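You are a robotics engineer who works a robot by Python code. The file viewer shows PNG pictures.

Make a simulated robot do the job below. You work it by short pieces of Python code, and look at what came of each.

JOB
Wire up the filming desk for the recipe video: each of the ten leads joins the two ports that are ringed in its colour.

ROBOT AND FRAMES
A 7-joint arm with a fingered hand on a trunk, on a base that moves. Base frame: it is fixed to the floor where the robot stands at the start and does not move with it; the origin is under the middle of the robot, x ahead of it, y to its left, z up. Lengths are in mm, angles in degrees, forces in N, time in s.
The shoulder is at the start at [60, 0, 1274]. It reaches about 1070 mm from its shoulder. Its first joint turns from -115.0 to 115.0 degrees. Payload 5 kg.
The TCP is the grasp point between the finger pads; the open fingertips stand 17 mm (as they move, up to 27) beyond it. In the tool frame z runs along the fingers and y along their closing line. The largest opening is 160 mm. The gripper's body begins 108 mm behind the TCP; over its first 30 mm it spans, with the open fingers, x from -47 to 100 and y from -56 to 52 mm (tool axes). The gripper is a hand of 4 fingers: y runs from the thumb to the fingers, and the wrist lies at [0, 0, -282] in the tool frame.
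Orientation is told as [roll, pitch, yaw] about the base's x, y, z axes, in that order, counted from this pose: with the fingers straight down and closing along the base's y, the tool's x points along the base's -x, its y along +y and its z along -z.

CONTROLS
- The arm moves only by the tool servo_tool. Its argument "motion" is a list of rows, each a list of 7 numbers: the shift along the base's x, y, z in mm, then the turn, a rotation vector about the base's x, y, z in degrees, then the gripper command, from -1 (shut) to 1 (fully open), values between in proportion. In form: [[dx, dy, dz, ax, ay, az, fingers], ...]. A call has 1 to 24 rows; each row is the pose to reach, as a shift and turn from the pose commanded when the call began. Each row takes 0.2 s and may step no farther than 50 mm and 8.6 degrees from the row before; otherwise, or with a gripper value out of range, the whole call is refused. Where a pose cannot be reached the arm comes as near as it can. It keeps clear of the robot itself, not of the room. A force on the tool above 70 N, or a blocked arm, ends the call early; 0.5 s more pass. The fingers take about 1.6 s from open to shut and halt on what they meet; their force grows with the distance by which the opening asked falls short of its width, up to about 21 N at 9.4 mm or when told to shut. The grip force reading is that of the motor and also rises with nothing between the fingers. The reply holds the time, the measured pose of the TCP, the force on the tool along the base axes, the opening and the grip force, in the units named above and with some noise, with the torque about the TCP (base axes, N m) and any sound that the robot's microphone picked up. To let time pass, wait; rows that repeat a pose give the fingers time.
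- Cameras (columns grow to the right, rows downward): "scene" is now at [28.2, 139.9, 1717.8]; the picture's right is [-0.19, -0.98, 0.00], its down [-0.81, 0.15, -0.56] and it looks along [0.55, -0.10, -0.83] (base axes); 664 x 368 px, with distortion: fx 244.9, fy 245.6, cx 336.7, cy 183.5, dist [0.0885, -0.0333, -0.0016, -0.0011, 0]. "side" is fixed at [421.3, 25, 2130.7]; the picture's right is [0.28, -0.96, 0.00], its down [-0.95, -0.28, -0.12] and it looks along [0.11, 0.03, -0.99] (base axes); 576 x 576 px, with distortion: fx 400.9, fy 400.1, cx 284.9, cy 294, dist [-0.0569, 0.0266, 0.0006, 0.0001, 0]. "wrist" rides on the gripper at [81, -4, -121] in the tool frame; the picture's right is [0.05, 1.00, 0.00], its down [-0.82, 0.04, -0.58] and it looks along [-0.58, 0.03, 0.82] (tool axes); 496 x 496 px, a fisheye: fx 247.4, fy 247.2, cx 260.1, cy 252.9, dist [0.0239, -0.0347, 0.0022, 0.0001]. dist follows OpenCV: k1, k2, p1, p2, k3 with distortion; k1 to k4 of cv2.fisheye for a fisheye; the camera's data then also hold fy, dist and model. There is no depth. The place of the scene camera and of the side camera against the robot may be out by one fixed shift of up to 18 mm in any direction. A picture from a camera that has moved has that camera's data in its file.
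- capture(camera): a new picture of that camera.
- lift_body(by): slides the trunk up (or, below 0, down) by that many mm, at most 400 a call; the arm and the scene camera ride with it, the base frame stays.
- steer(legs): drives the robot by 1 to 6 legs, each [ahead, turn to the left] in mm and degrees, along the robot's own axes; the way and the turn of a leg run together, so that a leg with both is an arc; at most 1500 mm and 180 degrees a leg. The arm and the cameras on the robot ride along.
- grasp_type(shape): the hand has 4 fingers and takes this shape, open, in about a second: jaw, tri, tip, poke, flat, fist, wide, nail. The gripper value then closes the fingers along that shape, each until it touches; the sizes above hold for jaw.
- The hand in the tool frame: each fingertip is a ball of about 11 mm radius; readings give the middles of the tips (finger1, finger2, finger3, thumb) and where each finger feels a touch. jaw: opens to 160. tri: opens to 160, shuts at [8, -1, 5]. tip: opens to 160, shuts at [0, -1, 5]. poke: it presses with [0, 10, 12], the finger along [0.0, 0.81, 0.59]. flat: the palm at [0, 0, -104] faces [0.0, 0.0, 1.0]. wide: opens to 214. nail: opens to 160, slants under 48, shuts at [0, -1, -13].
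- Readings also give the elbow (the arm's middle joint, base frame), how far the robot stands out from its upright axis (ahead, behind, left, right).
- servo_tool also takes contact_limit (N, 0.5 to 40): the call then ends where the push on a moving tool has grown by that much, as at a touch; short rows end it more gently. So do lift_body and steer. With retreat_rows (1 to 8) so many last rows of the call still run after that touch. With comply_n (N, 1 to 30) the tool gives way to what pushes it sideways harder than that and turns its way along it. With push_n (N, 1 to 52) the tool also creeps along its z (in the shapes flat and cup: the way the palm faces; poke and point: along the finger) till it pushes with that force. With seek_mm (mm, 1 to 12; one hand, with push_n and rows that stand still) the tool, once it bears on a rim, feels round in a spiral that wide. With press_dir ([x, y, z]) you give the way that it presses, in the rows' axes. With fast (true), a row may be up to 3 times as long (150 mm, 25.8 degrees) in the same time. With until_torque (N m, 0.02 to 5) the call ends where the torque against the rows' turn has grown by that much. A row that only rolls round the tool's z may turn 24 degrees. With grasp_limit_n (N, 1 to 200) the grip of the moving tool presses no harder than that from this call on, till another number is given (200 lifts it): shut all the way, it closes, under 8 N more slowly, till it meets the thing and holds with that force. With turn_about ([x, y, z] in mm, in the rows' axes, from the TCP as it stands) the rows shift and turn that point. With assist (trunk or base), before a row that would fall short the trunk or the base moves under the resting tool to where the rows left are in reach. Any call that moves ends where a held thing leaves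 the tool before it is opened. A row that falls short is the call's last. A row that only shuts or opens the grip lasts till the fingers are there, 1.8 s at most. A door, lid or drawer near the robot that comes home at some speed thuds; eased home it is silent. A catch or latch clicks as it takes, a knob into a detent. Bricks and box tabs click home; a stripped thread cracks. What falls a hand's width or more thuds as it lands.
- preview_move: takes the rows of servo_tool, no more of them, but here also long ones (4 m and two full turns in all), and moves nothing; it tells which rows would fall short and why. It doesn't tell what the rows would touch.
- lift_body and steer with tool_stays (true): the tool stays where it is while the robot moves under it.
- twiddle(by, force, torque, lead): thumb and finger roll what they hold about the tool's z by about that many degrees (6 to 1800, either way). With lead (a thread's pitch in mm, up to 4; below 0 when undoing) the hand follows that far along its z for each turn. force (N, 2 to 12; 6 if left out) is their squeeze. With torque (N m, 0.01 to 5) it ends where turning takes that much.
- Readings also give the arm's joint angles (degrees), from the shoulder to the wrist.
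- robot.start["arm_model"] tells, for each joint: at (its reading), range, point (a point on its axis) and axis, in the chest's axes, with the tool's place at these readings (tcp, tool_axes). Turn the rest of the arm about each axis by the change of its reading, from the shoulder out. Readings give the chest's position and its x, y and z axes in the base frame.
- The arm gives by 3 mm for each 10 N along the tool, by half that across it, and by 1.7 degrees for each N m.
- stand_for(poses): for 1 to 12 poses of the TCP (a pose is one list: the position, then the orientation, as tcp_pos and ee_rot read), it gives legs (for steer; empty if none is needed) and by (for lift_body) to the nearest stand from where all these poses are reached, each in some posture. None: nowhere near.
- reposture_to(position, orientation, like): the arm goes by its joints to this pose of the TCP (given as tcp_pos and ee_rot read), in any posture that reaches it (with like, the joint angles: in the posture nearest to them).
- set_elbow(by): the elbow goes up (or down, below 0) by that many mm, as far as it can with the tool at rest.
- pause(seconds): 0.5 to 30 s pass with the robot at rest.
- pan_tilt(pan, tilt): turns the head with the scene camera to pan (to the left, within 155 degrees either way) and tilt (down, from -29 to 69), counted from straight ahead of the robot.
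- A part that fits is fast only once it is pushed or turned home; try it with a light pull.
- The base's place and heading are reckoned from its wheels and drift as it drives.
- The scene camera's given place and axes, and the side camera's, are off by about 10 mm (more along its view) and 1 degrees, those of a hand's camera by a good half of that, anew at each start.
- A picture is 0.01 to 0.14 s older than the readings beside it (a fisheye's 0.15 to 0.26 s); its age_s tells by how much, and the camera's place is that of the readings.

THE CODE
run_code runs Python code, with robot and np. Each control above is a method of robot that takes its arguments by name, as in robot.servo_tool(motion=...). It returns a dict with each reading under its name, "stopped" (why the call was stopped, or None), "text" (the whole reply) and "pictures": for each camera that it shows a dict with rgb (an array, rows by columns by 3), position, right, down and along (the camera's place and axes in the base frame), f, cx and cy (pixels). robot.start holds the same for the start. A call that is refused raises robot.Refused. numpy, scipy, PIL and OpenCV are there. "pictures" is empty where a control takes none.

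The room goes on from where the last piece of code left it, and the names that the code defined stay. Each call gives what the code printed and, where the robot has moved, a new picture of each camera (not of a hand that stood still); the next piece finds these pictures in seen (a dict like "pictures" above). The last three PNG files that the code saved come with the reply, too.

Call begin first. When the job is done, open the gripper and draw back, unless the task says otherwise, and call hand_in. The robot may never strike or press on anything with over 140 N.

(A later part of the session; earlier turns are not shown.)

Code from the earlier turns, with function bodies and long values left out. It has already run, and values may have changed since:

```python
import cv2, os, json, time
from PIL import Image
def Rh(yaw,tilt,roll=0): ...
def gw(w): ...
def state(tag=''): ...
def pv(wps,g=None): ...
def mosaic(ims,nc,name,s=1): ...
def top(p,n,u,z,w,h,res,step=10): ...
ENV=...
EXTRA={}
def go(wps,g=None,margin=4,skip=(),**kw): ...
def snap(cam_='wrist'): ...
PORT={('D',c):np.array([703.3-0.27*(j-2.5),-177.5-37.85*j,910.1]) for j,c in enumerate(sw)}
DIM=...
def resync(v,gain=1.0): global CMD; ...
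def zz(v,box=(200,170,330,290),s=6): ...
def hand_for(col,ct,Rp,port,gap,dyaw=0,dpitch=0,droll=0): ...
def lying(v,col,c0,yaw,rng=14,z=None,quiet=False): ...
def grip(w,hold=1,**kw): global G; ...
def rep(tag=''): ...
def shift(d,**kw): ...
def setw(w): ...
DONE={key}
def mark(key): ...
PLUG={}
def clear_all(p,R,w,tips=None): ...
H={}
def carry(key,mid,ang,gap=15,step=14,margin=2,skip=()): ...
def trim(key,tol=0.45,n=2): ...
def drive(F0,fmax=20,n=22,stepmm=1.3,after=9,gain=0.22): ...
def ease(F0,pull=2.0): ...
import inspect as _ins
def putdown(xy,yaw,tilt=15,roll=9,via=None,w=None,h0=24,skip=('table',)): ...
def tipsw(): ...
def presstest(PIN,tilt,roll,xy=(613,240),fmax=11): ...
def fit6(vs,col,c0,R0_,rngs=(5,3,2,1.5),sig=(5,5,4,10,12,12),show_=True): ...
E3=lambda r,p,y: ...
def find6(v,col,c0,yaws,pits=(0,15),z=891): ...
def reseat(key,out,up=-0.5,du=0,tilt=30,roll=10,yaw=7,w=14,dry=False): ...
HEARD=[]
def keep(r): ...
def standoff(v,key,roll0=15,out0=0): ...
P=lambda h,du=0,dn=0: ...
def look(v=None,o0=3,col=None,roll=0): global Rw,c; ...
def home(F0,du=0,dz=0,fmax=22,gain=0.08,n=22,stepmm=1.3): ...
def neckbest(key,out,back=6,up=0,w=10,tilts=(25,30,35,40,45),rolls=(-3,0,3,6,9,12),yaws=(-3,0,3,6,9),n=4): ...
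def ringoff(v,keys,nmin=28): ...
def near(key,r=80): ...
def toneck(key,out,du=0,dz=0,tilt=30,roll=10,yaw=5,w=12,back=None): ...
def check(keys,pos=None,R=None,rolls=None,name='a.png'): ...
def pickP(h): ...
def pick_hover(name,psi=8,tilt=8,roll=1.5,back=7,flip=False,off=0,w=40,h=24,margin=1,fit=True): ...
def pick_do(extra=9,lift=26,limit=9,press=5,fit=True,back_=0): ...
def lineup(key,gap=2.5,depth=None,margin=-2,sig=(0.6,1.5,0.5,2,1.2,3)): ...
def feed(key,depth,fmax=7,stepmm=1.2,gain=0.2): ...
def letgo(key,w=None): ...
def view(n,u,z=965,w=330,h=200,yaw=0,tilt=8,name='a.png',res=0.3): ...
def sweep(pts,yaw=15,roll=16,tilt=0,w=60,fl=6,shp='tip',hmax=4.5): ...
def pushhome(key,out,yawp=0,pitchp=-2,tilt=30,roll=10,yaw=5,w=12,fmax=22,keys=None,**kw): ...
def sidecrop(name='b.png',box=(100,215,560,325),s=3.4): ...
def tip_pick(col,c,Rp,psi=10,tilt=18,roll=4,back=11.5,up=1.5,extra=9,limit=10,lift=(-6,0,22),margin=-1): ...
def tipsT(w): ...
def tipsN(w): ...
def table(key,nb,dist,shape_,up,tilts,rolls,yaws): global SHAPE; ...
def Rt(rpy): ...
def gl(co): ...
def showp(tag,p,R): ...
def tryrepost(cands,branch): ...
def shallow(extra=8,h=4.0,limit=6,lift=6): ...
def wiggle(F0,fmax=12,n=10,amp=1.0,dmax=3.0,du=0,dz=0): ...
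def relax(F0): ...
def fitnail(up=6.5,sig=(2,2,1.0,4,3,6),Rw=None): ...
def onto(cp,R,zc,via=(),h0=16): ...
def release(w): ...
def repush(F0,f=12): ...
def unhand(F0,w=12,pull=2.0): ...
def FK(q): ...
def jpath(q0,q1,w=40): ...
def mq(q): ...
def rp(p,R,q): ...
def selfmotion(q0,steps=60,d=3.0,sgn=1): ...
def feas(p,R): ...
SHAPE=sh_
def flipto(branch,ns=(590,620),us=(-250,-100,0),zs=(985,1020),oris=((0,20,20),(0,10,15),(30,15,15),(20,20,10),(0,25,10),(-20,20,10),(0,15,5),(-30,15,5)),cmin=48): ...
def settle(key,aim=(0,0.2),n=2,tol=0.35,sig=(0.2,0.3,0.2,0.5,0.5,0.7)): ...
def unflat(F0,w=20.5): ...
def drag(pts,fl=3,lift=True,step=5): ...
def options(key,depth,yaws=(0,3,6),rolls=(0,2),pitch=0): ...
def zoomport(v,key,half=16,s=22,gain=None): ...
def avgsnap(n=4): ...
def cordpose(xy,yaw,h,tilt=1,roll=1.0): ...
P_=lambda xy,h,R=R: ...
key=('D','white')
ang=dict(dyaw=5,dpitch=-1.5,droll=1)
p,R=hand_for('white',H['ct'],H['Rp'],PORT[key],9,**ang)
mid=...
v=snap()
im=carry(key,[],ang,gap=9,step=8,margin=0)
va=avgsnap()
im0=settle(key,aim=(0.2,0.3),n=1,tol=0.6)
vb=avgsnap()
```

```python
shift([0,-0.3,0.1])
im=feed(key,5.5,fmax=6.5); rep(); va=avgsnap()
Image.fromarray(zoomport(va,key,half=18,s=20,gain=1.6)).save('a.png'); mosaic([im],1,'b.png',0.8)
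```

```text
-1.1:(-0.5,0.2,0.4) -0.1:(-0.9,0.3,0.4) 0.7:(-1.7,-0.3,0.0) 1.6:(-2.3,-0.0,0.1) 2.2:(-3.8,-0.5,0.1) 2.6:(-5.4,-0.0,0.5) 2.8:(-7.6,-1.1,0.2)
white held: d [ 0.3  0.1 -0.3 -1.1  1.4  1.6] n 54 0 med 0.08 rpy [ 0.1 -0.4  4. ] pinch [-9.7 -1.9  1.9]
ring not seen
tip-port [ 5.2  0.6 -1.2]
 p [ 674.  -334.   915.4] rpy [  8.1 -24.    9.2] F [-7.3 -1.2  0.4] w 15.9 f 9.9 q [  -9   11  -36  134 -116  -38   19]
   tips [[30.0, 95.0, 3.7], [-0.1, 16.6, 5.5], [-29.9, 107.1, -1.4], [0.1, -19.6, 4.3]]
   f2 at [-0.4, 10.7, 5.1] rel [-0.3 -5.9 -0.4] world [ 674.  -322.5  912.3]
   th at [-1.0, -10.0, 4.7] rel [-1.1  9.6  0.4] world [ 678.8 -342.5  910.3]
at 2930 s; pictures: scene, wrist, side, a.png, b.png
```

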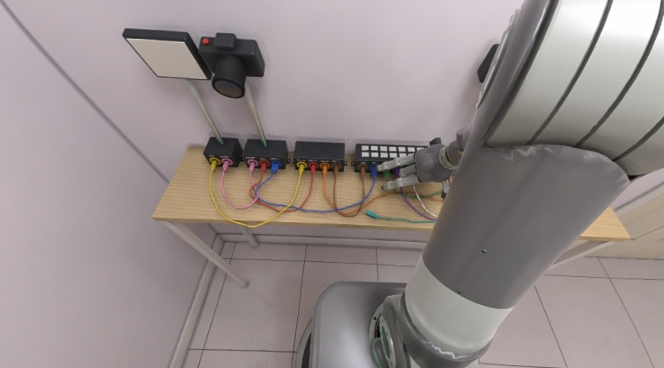

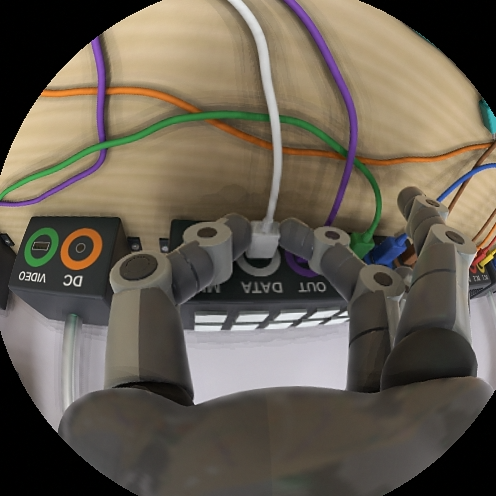

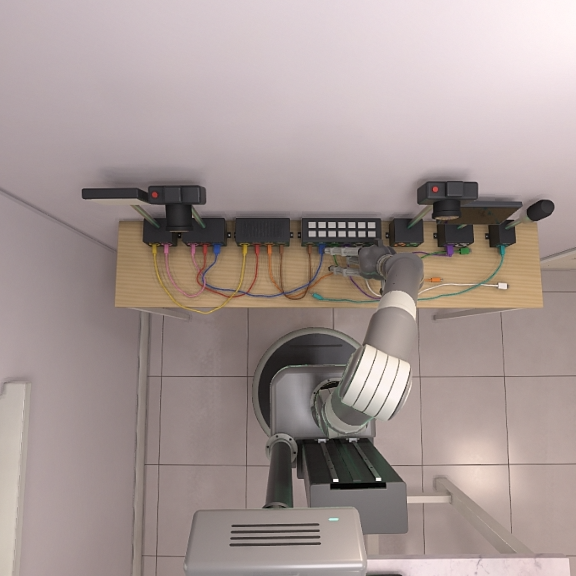

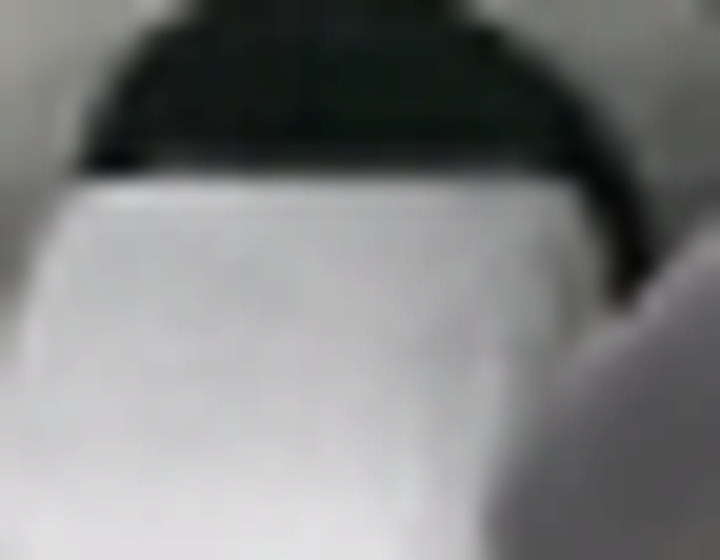

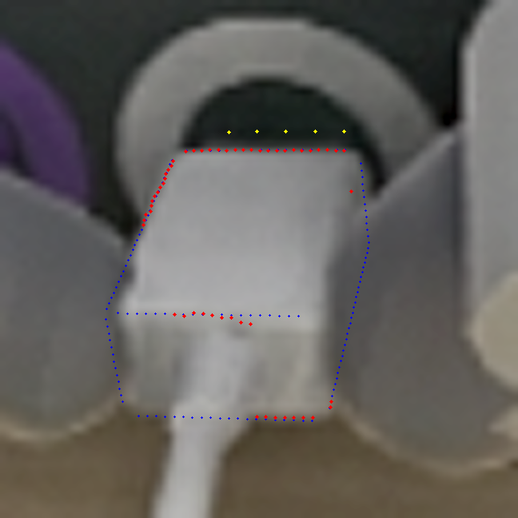

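```python
F0=H['F0']; grip(0,hold=2,grasp_limit_n=17); h0=len(HEARD)
adv=wiggle(F0,fmax=11,n=6,amp=0.6,dmax=2.5); rep(); print(len(HEARD)>h0)
def dropflat(F0,w=20):
    relax(F0); grip(0,hold=1,grasp_limit_n=3); grip(w,hold=1); rep('open'); shift([-5,-0.3,2],step=2); shift([-7,0,6],step=3); shift([-8,0,20],step=8); v=snap(); resync(v,.8)
dropflat(F0,20.5)
v=check([('D','green'),('D','purple'),('D','white')],pos=[646,-300,962],R=Rh(4,18,5)); state()
```

```text
0.4:(-9.0,-2.0,0.4) 1.3:(-9.5,-0.3,0.2) 1.7:(-10.9,-0.1,0.1) 3.5:(-12.1,-0.4,0.8)
 p [ 677.9 -334.7  914.7] rpy [  8.2 -23.8   9.3] F [-11.8  -1.4   0.4] w 15.7 f 17.2 q [  -9   12  -36  133 -116  -39   19]
   tips [[30.6, 94.5, 4.2], [-0.1, 16.6, 5.5], [-29.9, 107.1, -1.4], [-0.1, -19.5, 3.0]]
   f2 at [0.2, 9.9, 4.5] rel [ 0.3 -6.7 -1. ] world [ 677.3 -324.2  911.8]
   th at [0.2, -9.1, 5.0] rel [ 0.3 10.4  2. ] world [ 681.6 -342.5  908.9]
False
relaxed [ 1.9 -0.5  0.2]
open p [ 675.1 -334.6  914.4] rpy [  8.1 -23.9   9.2] F [ 0.9 -0.1  0.5] w 18.5 f 0.0 q [  -9   11  -36  134 -116  -39   19]
   tips [[30.6, 94.5, 4.2], [0.1, 19.1, 7.0], [-30.4, 104.3, 0.9], [0.2, -22.2, 4.5]]
   f2 at [-5.1, 28.9, 6.5] rel [-5.2  9.8 -0.5] world [ 675.9 -304.5  914.3]
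('D', 'green') ring [ 703.7 -253.4  909.7] [ 701.9 -254.1  911.3] 46  green stands off 1.2 roll,pitch,yaw [-2.7 -2.1  0.1] dy,dz [0.1 0.1] n 123
('D', 'purple') ring [ 703.5 -291.1  909.3] [ 700.  -291.8  912.3] 46  purple stands off 0.6 roll,pitch,yaw [-1.7 -0.9 -1.8] dy,dz [0.3 0.1] n 124
('D', 'white') ring [ 703.2 -329.2  909.4] [ 701.6 -329.1  910.7] 39  white stands off 4.0 roll,pitch,yaw [ 1.3 -2.4  5.8] dy,dz [-0.1 -0. ] n 138
 p [ 645.8 -299.6  960.7] rpy [  5.  -17.9   4.1] F [ 0.2 -0.3 -0. ] w 117.2 f 0.0 q [ -19   -1  -34  135 -152  -37   65]
at 2952 s; pictures: scene, wrist, side, a.png
```

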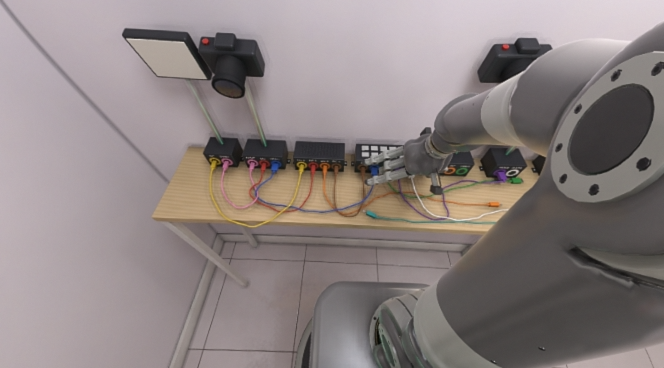

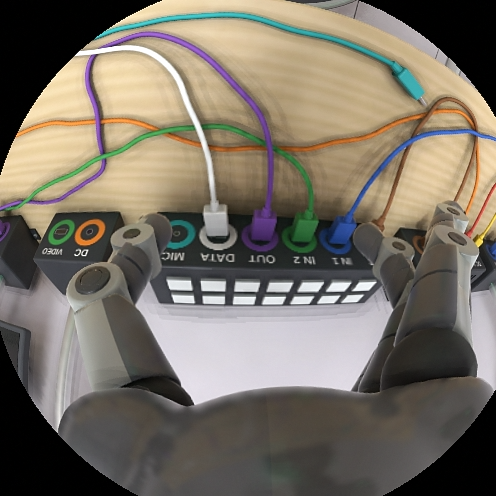

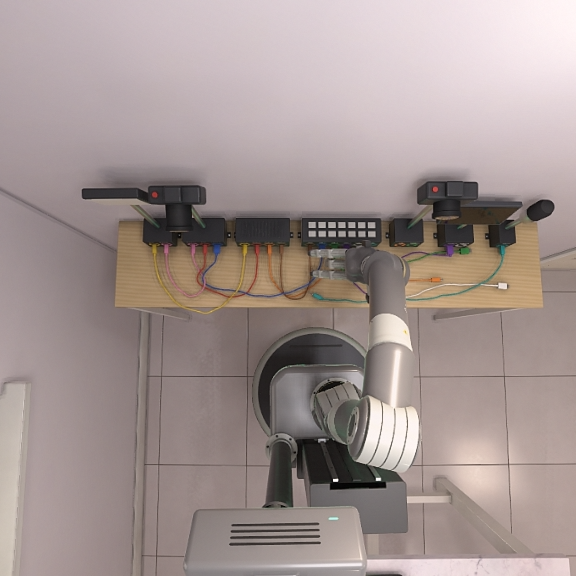

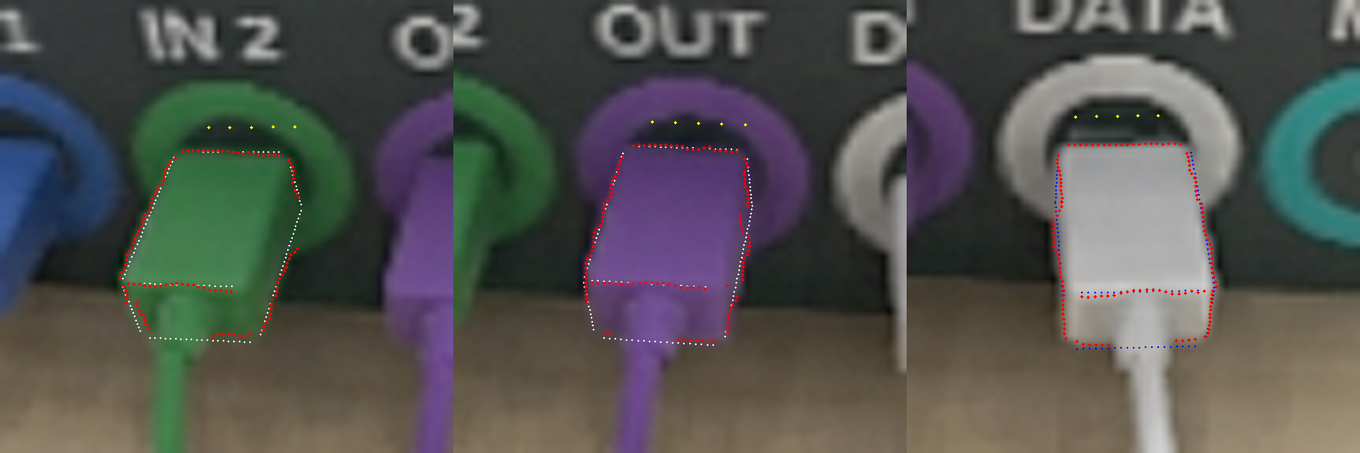

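```python
EXTRA['pDpurple'][0][1]+=2.0; EXTRA['rDpurple'][0][1]+=2.6
setw(40)
ok=pushhome(key,4.0,yawp=3.5,pitchp=-1,tilt=26,roll=7,yaw=4,w=12,fmax=26,keys=[('D','purple'),('D','white')]); print(ok); rep()
```

```text
rings 2 [-0.1 -0.3 -0.4]
   th at [-8.7, -12.4, 9.0] rel [-9.   6.5  4.7] world [ 672.6 -341.7  909.1]
at neck p [ 659.7 -331.   914.6] rpy [  7.  -26.1   3.5] F [-0.9 -0.3  0.6] w 11.4 f 0.1 q [ -13    7  -38  140 -113  -30   17]
neck w 5.2 F [-1.3 -0.7  0.3]
   >> heard: snap
heard: snap
0.0:(-4.3,-1.1,0.2) 1.2:(-6.9,-2.3,0.4) 0.7:(-9.9,-2.8,0.5) 3.8:(-7.4,-2.4,0.3)* 3.9:(-9.6,-0.9,0.3) 4.1:(-12.6,-1.1,0.5) 4.2:(-14.1,-1.0,0.3)
pull -0.1:-3.4 -0.2:-0.2 -2.2:2.9
repush [-13.4  -2.    0.4]
relaxed [-1.4  0.   0.7]
('D', 'purple') ring [ 703.5 -291.5  909.8] [ 700.8 -292.   912. ] 46  purple stands off 0.3 roll,pitch,yaw [-3.  -1.6 -2.6] dy,dz [0.1 0. ] n 120
('D', 'white') ring [ 703.2 -329.4  909.9] [ 702.  -329.3  910.8] 37  white stands off 0.7 roll,pitch,yaw [ 3.6 -3.2  3.5] dy,dz [0. 0.] n 136
True
 p [ 651.5 -313.3  957.3] rpy [  3.  -21.    0.3] F [ 0.  -0.   0.1] w 120.2 f 0.0 q [ -18   -2  -33  137 -156  -30   69]
   tips [[29.9, 124.1, -13.4], [-0.8, 71.5, 6.9], [-30.2, 125.6, -15.0], [0.2, -72.4, 4.5]]
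at 2989 s; pictures: scene, wrist, side, b.png, a.png
```

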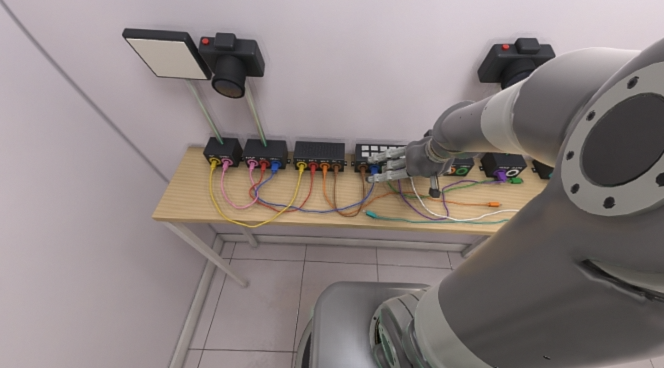

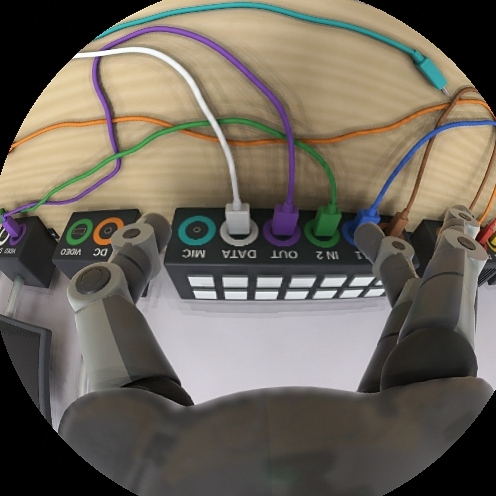

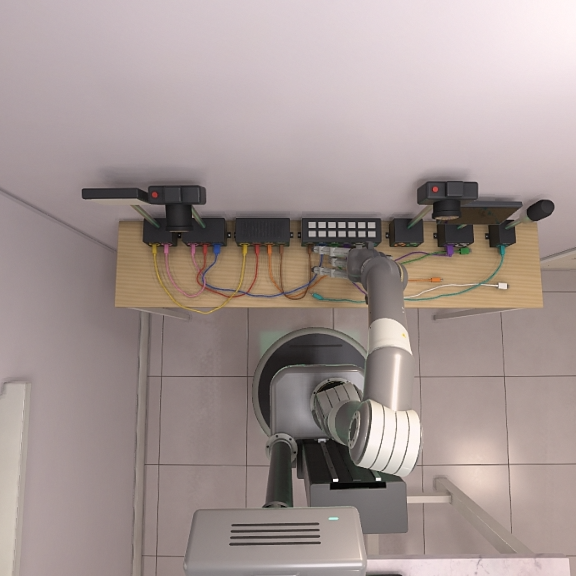

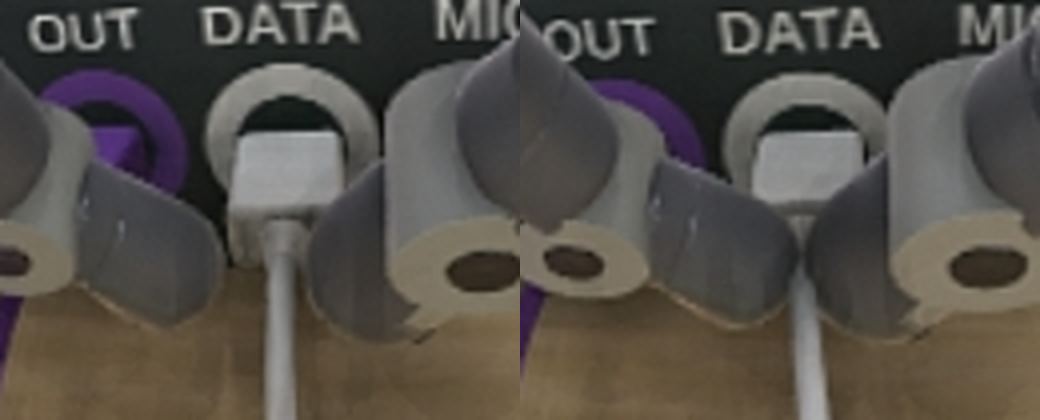

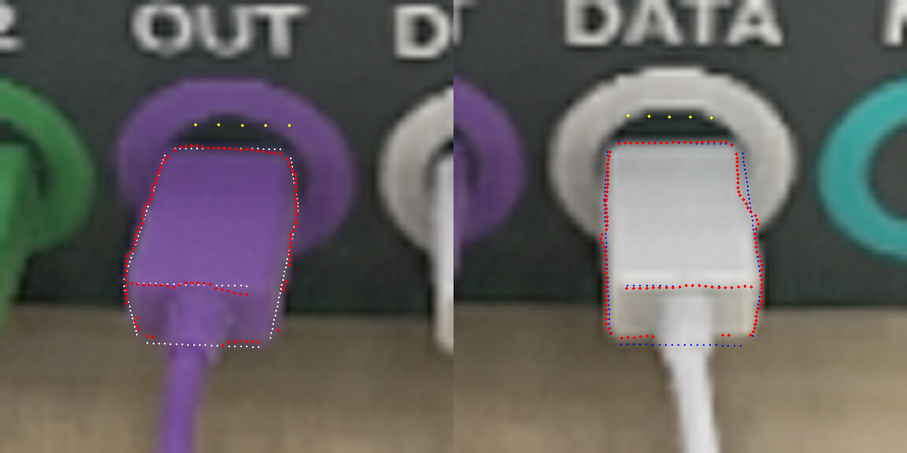

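```python
sh_=SHAPE; SHAPE='nail'; sav=dict(EXTRA); D0=set(DONE); mark(('E','orange')); mark(('E','green'))
tq=np.array([[30,95,4],[0,13.5,-12],[-30,95,4],[0,-16,-13.5]])
res=[]
for psi in (0,6,10):
  for tilt in (3,8):
    Rp_=Rh(psi,tilt,1.5).T; ct_=np.array([0,-1.2,-12.7])+Rp_@[8,0,-5.4]
    for dr in (20,25,30,35):
      for dy in (0,3,6):
        for dp in (0,-4):
          p,R=hand_for('teal',ct_,Rp_,PORT[('D','teal')],-5.5,dyaw=dy,droll=dr,dpitch=dp); cl=clear_all(p,R,7,tips=tq)
          res.append((min(cl.values()) if cl else 12,psi,tilt,dr,dy,dp,list(cl.items())[:3]))
SHAPE=sh_; EXTRA.clear(); EXTRA.update(sav); DONE.clear(); DONE.update(D0)
res.sort(key=lambda r:-r[0])
for r in res[:12]: print(r)
print({k:ENV[k] for k in ENV})
```

```text
(-0.2, 10, 8, 20, 0, -4, [(('th', 'pEorange'), -0.2), (('th', 'rEorange'), 3.7), (('f2', 'pDwhite'), 3.8)])
(-0.6, 6, 8, 20, 0, -4, [(('th', 'pEorange'), -0.6), (('f3', 'D'), 0.6), (('f2', 'pDwhite'), 2.8)])
(-1.3, 10, 8, 20, 3, -4, [(('th', 'pEorange'), -1.3), (('th', 'rEorange'), 3.7), (('f2', 'pDwhite'), 5.6)])
(-2.0, 6, 8, 20, 3, -4, [(('th', 'pEorange'), -2.0), (('th', 'rEorange'), 2.0), (('f2', 'pDwhite'), 4.4)])
(-2.2, 10, 8, 20, 6, -4, [(('th', 'pEorange'), -2.2), (('th', 'E'), 1.9), (('wrist', 'lens2'), 2.8)])
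(-3.0, 6, 8, 20, 6, -4, [(('th', 'pEorange'), -3.0), (('th', 'rEorange'), 2.0), (('wrist', 'lens2'), 3.4)])
(-3.4, 0, 8, 35, 0, 0, [(('th', 'pEorange'), -3.4), (('th', 'rEorange'), -3.2), (('f3', 'D'), 1.9)])
(-3.6, 0, 8, 20, 6, -4, [(('th', 'pEorange'), -3.6), (('f3', 'D'), -0.0), (('th', 'rEorange'), 0.1)])
(-3.6, 0, 8, 35, 0, -4, [(('th', 'pEorange'), -3.6), (('th', 'rEorange'), -3.1), (('f3', 'D'), 1.6)])
(-3.8, 10, 8, 25, 0, 0, [(('th', 'pEorange'), -3.8), (('wrist', 'lens2'), -0.1), (('th', 'rEorange'), 0.4)])
(-4.0, 6, 8, 25, 0, 0, [(('th', 'pEorange'), -4.0), (('f3', 'D'), -1.4), (('th', 'rEorange'), -0.4)])
(-4.6, 10, 8, 25, 0, -4, [(('th', 'pEorange'), -4.6), (('th', 'rEorange'), -0.8), (('f2', 'pDwhite'), 5.7)])
{'table': ([513, -912, 855], [810, 436, 880.5]), 'wall': ([815, -1200, 0], [900, 700, 2500]), 'wallL': ([-500, 590, 0], [900, 700, 2500]), 'A': ([707.688, 243, 880], [800, 333, 946]), 'B': ([706.666, 84, 880], [800, 212, 946]), 'C': ([705.3593000000001, -114, 880], [800, 52, 946]), 'D': ([703.59635, -393, 880], [800, -152, 950]), 'E': ([702.10715, -521, 880], [800, -432, 946]), 'F': ([700.96835, -677, 880], [800, -588, 946]), 'G': ([699.8733500000001, -808, 880], [800, -757, 946]), 'poleA': ([738, 275, 880], [755, 293, 1200]), 'poleB': ([738, 137, 880], [755, 155, 1200]), 'poleE': ([736, -486, 880], [753, -468, 1200]), 'poleG': ([736, -791, 880], [753, -773, 1020]), 'cam1': ([730, 85, 1190], [790, 210, 1290]), 'cam2': ([728, -538, 1195], [790, -417, 1290]), 'light': ([738, 215, 1170], [790, 350, 1300]), 'mon': ([737, -728, 1003], [775, -535, 1125]), 'mic': ([724, -803, 1010], [770, -758, 1143]), 'lens1': ([662, 112, 1175], [735, 182, 1262]), 'lens2': ([687, -510, 1192], [735, -441, 1262]), 'poleF': ([736, -641, 880], [753, -623, 1020])}
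at 2989 s; pictures: none, as the robot has not moved
```

```python
sh_=SHAPE; SHAPE='nail'; sav=dict(EXTRA); D0=set(DONE); mark(('E','orange')); mark(('E','green'))
res=[]
for psi in (6,10):
  for tilt in (3,5):
    Rp_=Rh(psi,tilt,1.5).T; ct_=np.array([0,-1.2,-12.7])+Rp_@[9,0,-5.4]
    for dr in (10,14,18,22):
      for dy in (0,3,6):
        for dp in (-2,-5):
          p,R=hand_for('teal',ct_,Rp_,PORT[('D','teal')],-5,dyaw=dy,droll=dr,dpitch=dp); cl=clear_all(p,R,7,tips=tq)
          res.append((min(cl.values()) if cl else 12,psi,tilt,dr,dy,dp,list(cl.items())[:3]))
SHAPE=sh_; EXTRA.clear(); EXTRA.update(sav); DONE.clear(); DONE.update(D0)
res.sort(key=lambda r:-r[0])
for r in res[:14]: print(r)
```

```text
(2.1, 10, 5, 18, 0, -5, [(('th', 'pEorange'), 2.1), (('f2', 'pDwhite'), 3.6), (('wrist', 'lens2'), 4.2)])
(1.7, 10, 5, 14, 0, -5, [(('f3', 'pDgreen'), 1.7), (('f2', 'pDwhite'), 2.2), (('wrist', 'lens2'), 2.6)])
(1.5, 6, 5, 18, 0, -5, [(('th', 'pEorange'), 1.5), (('f2', 'pDwhite'), 2.3), (('f3', 'D'), 2.7)])
(0.8, 6, 5, 14, 0, -5, [(('f2', 'pDwhite'), 0.8), (('f3', 'D'), 2.1), (('f3', 'pDgreen'), 2.6)])
(-0.1, 6, 5, 18, 3, -5, [(('wrist', 'lens2'), -0.1), (('th', 'pEorange'), 0.3), (('f2', 'pDwhite'), 4.1)])
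(-0.6, 10, 5, 18, 3, -5, [(('wrist', 'lens2'), -0.6), (('th', 'pEorange'), 1.0), (('f2', 'pDwhite'), 5.5)])
(-0.7, 6, 5, 14, 3, -5, [(('wrist', 'lens2'), -0.7), (('f2', 'pDwhite'), 2.6), (('f3', 'pDgreen'), 3.1)])
(-1.4, 10, 5, 14, 3, -5, [(('wrist', 'lens2'), -1.4), (('f3', 'pDgreen'), 2.4), (('f2', 'pDwhite'), 4.1)])
(-2.1, 10, 5, 22, 0, -5, [(('th', 'pEorange'), -2.1), (('th', 'rEorange'), 1.8), (('f2', 'pDwhite'), 5.1)])
(-2.4, 6, 5, 10, 3, -5, [(('f3', 'pDgreen'), -2.4), (('wrist', 'lens2'), 0.8), (('f2', 'pDwhite'), 1.3)])
(-2.5, 6, 3, 22, 0, -5, [(('th', 'pEorange'), -2.5), (('wrist', 'lens2'), -2.2), (('th', 'rEorange'), 1.1)])
(-2.6, 10, 3, 22, 0, -5, [(('wrist', 'lens2'), -2.6), (('th', 'pEorange'), -1.8), (('th', 'rEorange'), 2.4)])
(-2.7, 6, 5, 22, 0, -5, [(('th', 'pEorange'), -2.7), (('th', 'rEorange'), 0.9), (('f3', 'D'), 3.3)])
(-3.1, 6, 5, 10, 6, -5, [(('wrist', 'lens2'), -3.1), (('f3', 'pDgreen'), -1.3), (('f3', 'pDpurple'), 2.5)])
at 2989 s; pictures: none, as the robot has not moved
```

```python
sh_=SHAPE; SHAPE='nail'; sav=dict(EXTRA); D0=set(DONE); mark(('E','orange')); mark(('E','green'))
tf=np.array([[30,95,4],[0,17.8,-12],[-30,95,4],[0,-21,-14.2]])
res=[]
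for psi in (0,6,10):
  for tilt in (3,):
    Rp_=Rh(psi,tilt,1.5).T; ct_=np.array([0,-1.2,-13])+Rp_@[8.5,0,-5.4]
    for dr in (0,3,5):
      for dy in (0,3,6):
        for dp in (-1,-4):
          p,R=hand_for('white',ct_,Rp_,PORT[('F','white')],-4.5,dyaw=dy,droll=dr,dpitch=dp); cl=clear_all(p,R,15.5,tips=tf)
          res.append((min(cl.values()) if cl else 12,psi,tilt,dr,dy,dp,list(cl.items())[:3]))
SHAPE=sh_; EXTRA.clear(); EXTRA.update(sav); DONE.clear(); DONE.update(D0)
res.sort(key=lambda r:-r[0])
for r in res[:16]: print(r)
v2=view(610,-660,z=975,w=420,h=210,yaw=10,tilt=8,name='b.png')
```

```text
(-0.2, 10, 3, 5, 6, -1, [(('f2', 'pFpurple'), -0.2), (('f2', 'rFpurple'), 1.0), (('th', 'F'), 8.3)])
(-0.7, 10, 3, 5, 6, -4, [(('f2', 'rFpurple'), -0.7), (('f2', 'pFpurple'), -0.6), (('th', 'F'), 8.5)])
(-0.8, 10, 3, 3, 6, -1, [(('f2', 'pFpurple'), -0.8), (('f2', 'rFpurple'), -0.3), (('th', 'F'), 8.3)])
(-1.7, 10, 3, 5, 3, -1, [(('f2', 'pFpurple'), -1.7), (('f2', 'rFpurple'), -0.2), (('th', 'F'), 9.5)])
(-2.0, 6, 3, 5, 6, -1, [(('f2', 'pFpurple'), -2.0), (('f2', 'rFpurple'), 0.5), (('th', 'F'), 10.0)])
(-2.0, 10, 3, 3, 6, -4, [(('f2', 'rFpurple'), -2.0), (('f2', 'pFpurple'), -1.1), (('f1', 'table'), 7.9)])
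(-2.2, 10, 3, 0, 6, -1, [(('f2', 'rFpurple'), -2.2), (('f2', 'pFpurple'), -1.5), (('f1', 'table'), 7.2)])
(-2.3, 10, 3, 3, 3, -1, [(('f2', 'pFpurple'), -2.3), (('f2', 'rFpurple'), -1.3), (('th', 'F'), 9.5)])
(-2.3, 10, 3, 5, 3, -4, [(('f2', 'pFpurple'), -2.3), (('f2', 'rFpurple'), -1.7), (('th', 'F'), 9.8)])
(-2.6, 6, 3, 5, 6, -4, [(('f2', 'pFpurple'), -2.6), (('f2', 'rFpurple'), -1.3), (('th', 'F'), 10.3)])
(-2.7, 6, 3, 3, 6, -1, [(('f2', 'pFpurple'), -2.7), (('f2', 'rFpurple'), -0.8), (('th', 'F'), 10.1)])
(-2.8, 10, 3, 3, 3, -4, [(('f2', 'rFpurple'), -2.8), (('f2', 'pFpurple'), -2.7), (('f1', 'table'), 7.9)])
(-3.0, 10, 3, 0, 3, -1, [(('f2', 'pFpurple'), -3.0), (('f2', 'rFpurple'), -2.8), (('f1', 'table'), 7.2)])
(-3.1, 6, 3, 3, 6, -4, [(('f2', 'pFpurple'), -3.1), (('f2', 'rFpurple'), -2.6), (('f1', 'table'), 8.5)])
(-3.3, 6, 3, 5, 3, -1, [(('f2', 'pFpurple'), -3.3), (('f2', 'rFpurple'), -0.4), (('f3', 'F'), 7.9)])
(-3.6, 6, 3, 0, 6, -1, [(('f2', 'pFpurple'), -3.6), (('f2', 'rFpurple'), -2.8), (('f1', 'table'), 7.3)])
at 2993 s; pictures: scene, wrist, side, b.png
```

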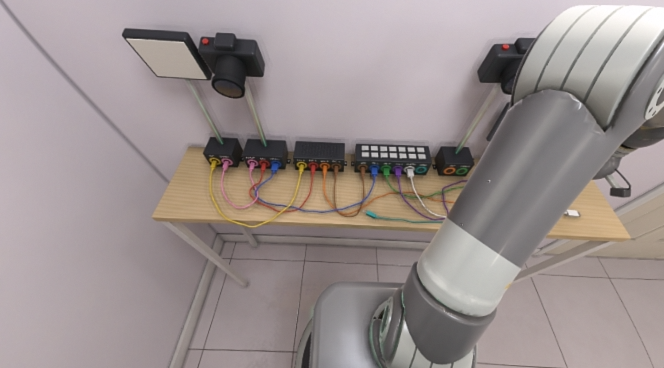

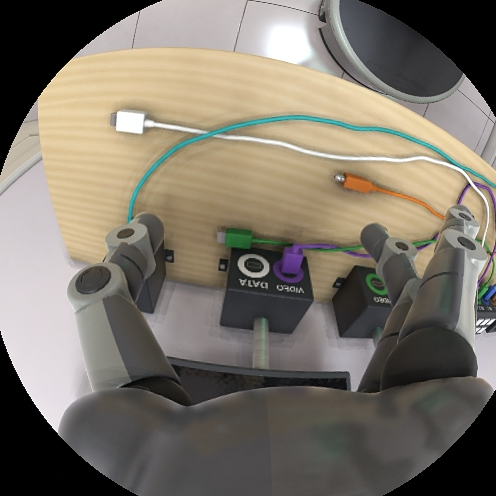

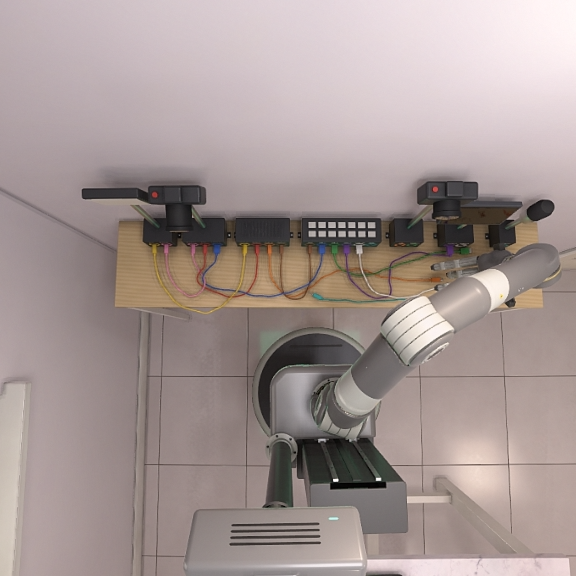

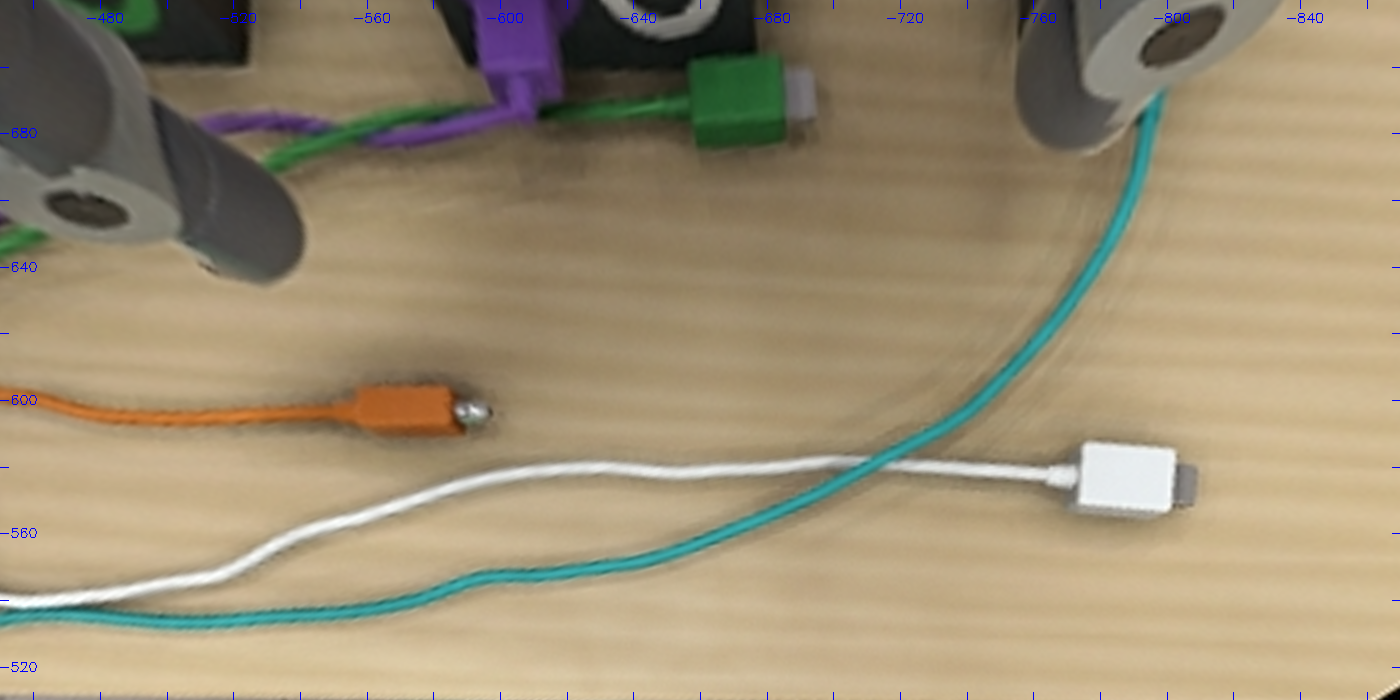

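```python
c,yaw,ov1=lying(v2,'orange',(597,-571),-90); PLUG['orange R']=(c,yaw)
cG,yG,ov3=lying(v2,'green',(688,-672),-90); PLUG['green R']=(cG,yG)
cW,yW,ov3=lying(v2,'white',(577,-787),-92); PLUG['white R']=(cW,yW)
setw(50)
v,ov=pick_hover('orange R',psi=0,tilt=3,roll=1.0,back=3,flip=True,off=1.0,w=30,fit=False)
c6,R6,ims=fit6([v],'orange',c,E3(0,0,yaw),rngs=(3,2,1.5),sig=(2,2,0.3,1,1,4))
mosaic([cv2.resize(ov1,(480,480)),cv2.resize(ims[0],(480,480)),cv2.resize(zz(v,(180,140,340,300),3),(480,480))],3,'a.png')
```

```text
orange lying at [ 596.2 -571.9  886.4] yaw -90.6 cover 0.73 n 40 med 0.34
green lying at [ 688.6 -671.3  886.5] yaw -86.7 cover 0.77 n 55 med 0.12
white lying at [ 575.6 -785.   886.5] yaw -93.9 cover 0.81 n 49 med 0.26
hover p [ 595.6 -567.1  901.6] rpy [ 0.9 -2.9 89.4] F [-0.   0.4 -0.3] w 31.8 f 0.0 q [  17   26  -32  110 -145  -60  -42]
{}
orange at [ 595.1 -570.9  886.4] h 5.9 rpy [  0.4  -0.  -90.1] n 87 med 0.2
at 3003 s; pictures: scene, wrist, side, a.png
```

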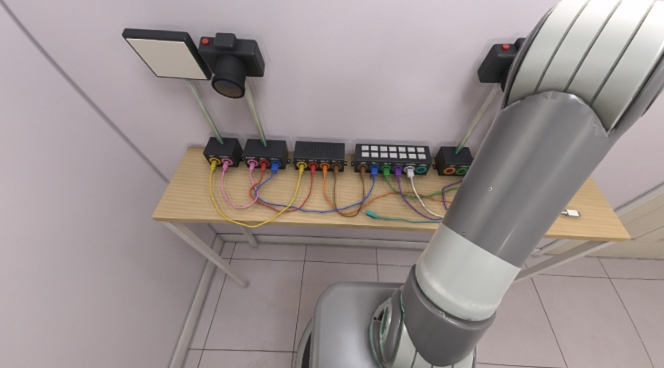

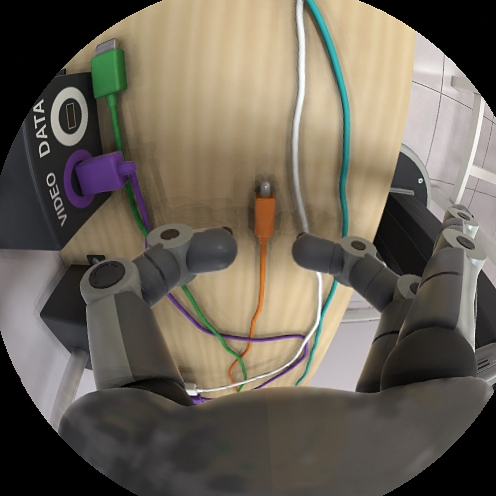

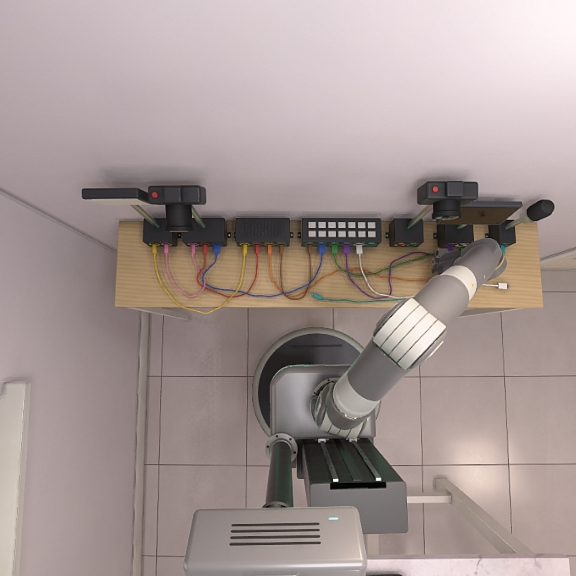

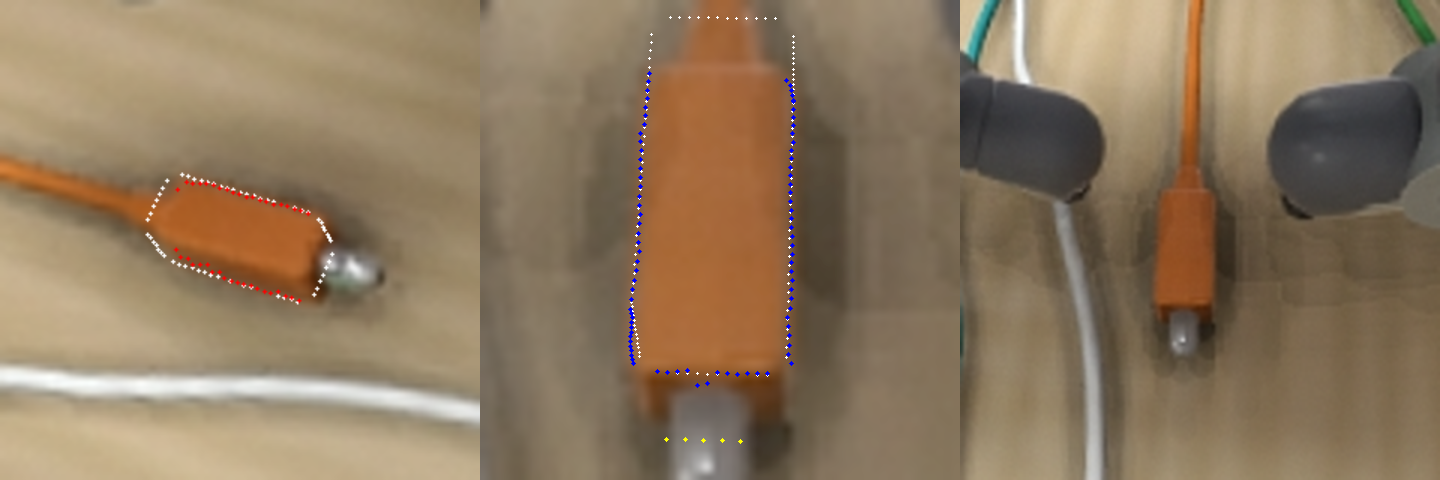

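```python
print(PLUG, DONE)
state()
```

```text
{'purple L': (array([ 595.63, -243.3 ,  886.5 ]), np.float64(83.495768405236)), 'red L': (array([631.82, 320.74, 886.35]), np.float64(91.14555952627657)), 'blue L': (array([659.98, 136.55, 888.  ]), np.float64(-28.89689116939741)), 'yellow L': (array([567.97, 386.99, 886.35]), np.float64(91.23387766364087)), 'pink L': (array([542.51, 303.45, 886.1 ]), np.float64(50.2856196107397)), 'pink R': (array([536.88, -36.29, 886.35]), np.float64(-90.69603184855183)), 'yellow R': (array([ 563.81, -156.66,  886.35]), np.float64(-85.20450188115554)), 'red R': (array([ 590.71, -133.83,  886.35]), np.float64(-63.58896943750329)), 'purple R': (array([ 676.3, -642.8,  889.5]), 29.5), 'orange L': (array([ 603.4, -196.3,  886.4]), 95.0), 'teal L': (array([ 544.28, -199.26,  886.1 ]), np.float64(64.37208177999761)), 'blue R': (array([ 584. , -269.3,  886.5]), -83.0), 'green L': (array([ 612.69, -263.93,  886.5 ]), np.float64(129.4632422924539)), 'brown L': (array([ 542.9 , -124.23,  886.35]), np.float64(87.26338978507812)), 'white L': (array([ 574.36, -248.54,  886.5 ]), 104.69265957434938), 'brown R': (array([ 558.77, -371.92,  886.35]), np.float64(-90.66976865334527)), 'orange R': (array([ 596.2 , -571.92,  886.35]), np.float64(-90.56974351487811)), 'green R': (array([ 688.65, -671.33,  886.5 ]), np.float64(-86.66063337221904)), 'white R': (array([ 575.57, -784.99,  886.5 ]), np.float64(-93.86305078490071))} {('D', 'white'), ('C', 'yellow'), ('A', 'yellow'), ('C', 'orange'), ('G', 'teal'), ('F', 'purple'), ('D', 'blue'), ('B', 'pink'), ('B', 'blue'), ('D', 'purple'), ('C', 'red'), ('B', 'red'), ('A', 'pink'), ('D', 'green'), ('D', 'brown'), ('C', 'brown')}
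 p [ 595.6 -567.1  901.6] rpy [ 0.9 -2.9 89.4] F [-0.   0.4 -0.3] w 31.8 f 0.0 q [  17   26  -32  110 -145  -60  -42]
at 3003 s; pictures: none, as the robot has not moved
```

```python
PLUG['orange R']=(np.array([595.1,-574.5,886.35]),-90.3)
v=snap(); Image.fromarray(v['rgb']).resize((992,992)).save('a.png')
print(DIM)
Image.fromarray(top(v,600,-570,886,330,200,0.3,20)).save('b.png')
```

```text
{'teal': [28, 11.2, 11.2], 'pink': [28, 11.2, 11.2], 'orange': [28, 11.7, 11.7], 'brown': [28, 11.7, 11.7], 'red': [28, 11.7, 11.7], 'yellow': [28, 11.7, 11.7], 'green': [28, 18, 12], 'blue': [28, 18, 12], 'purple': [28, 18, 12], 'white': [28, 18.6, 12]}
at 3004 s; pictures: scene, wrist, side, a.png, b.png
```

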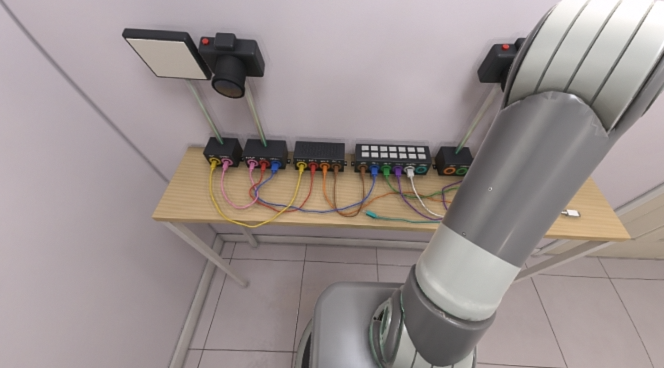

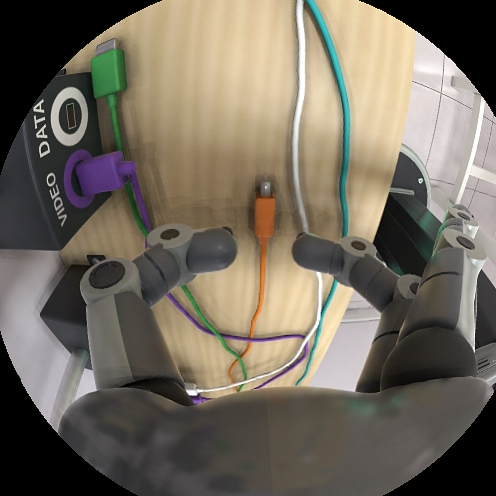

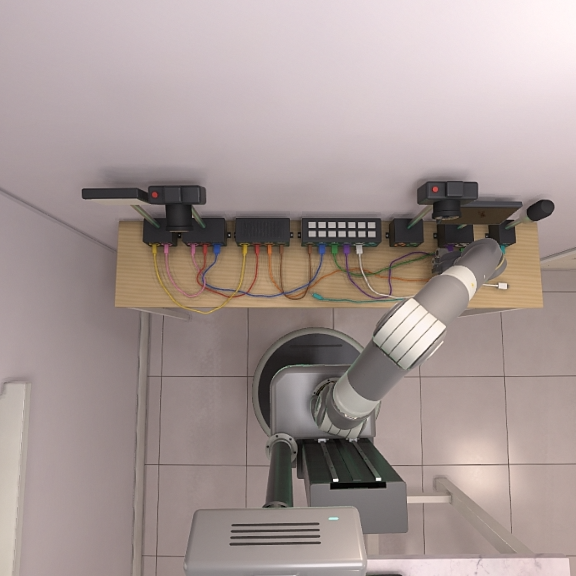

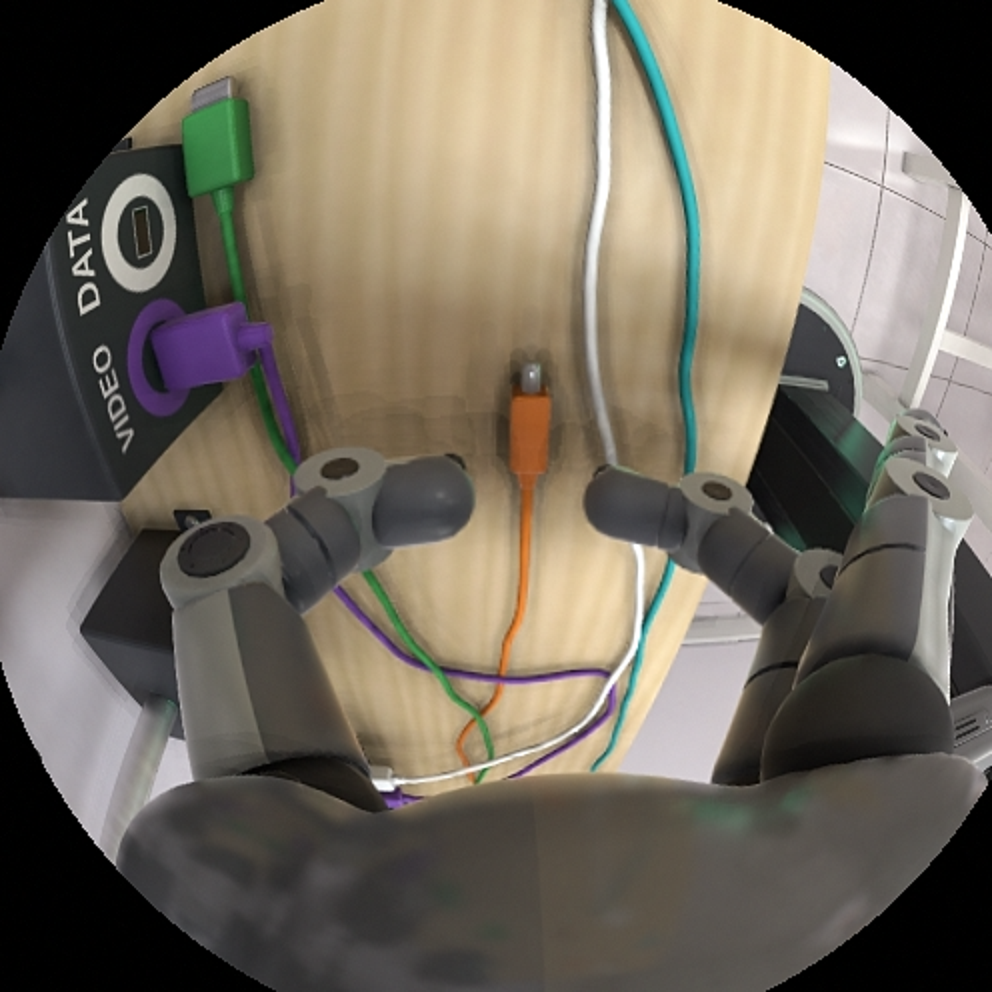

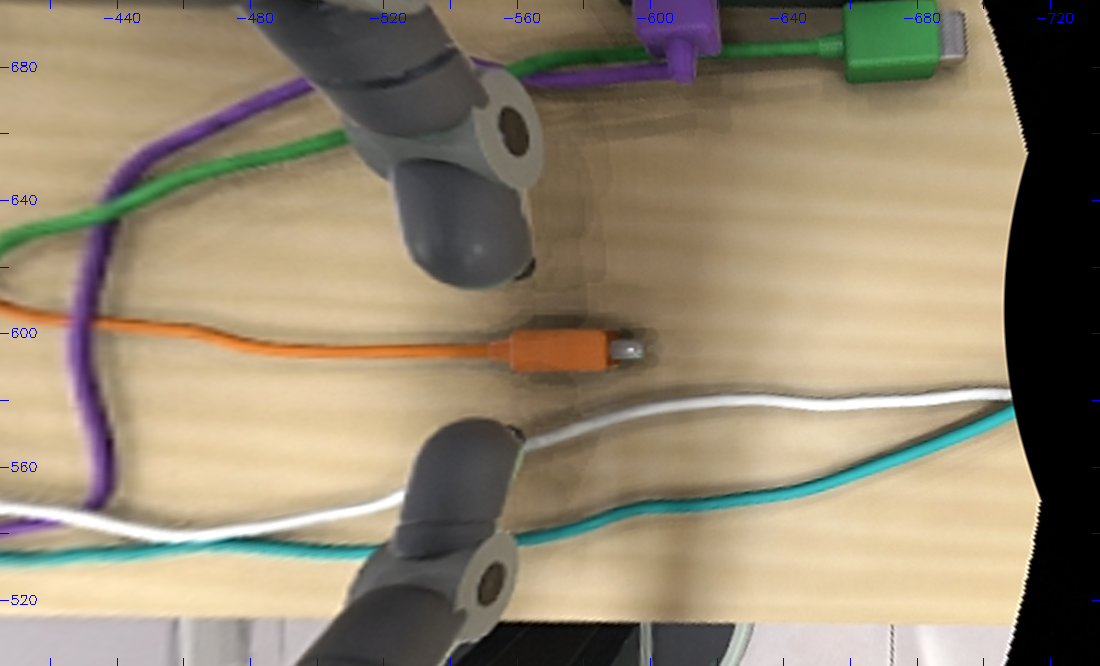

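```python
H['back']=5; H['off']=1.5
ims=pick_do(extra=6,fit=False)
mosaic(ims,'a.png') if 'name' in _ins.signature(mosaic).parameters else None
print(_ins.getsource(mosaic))
```

```text
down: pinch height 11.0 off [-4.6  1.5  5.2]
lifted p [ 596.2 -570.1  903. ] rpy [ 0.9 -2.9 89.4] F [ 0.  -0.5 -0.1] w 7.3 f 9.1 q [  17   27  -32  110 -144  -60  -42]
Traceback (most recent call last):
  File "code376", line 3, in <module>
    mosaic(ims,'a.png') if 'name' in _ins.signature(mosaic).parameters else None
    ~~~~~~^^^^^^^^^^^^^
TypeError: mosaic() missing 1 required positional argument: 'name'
at 3014 s; pictures: scene, wrist, side
```

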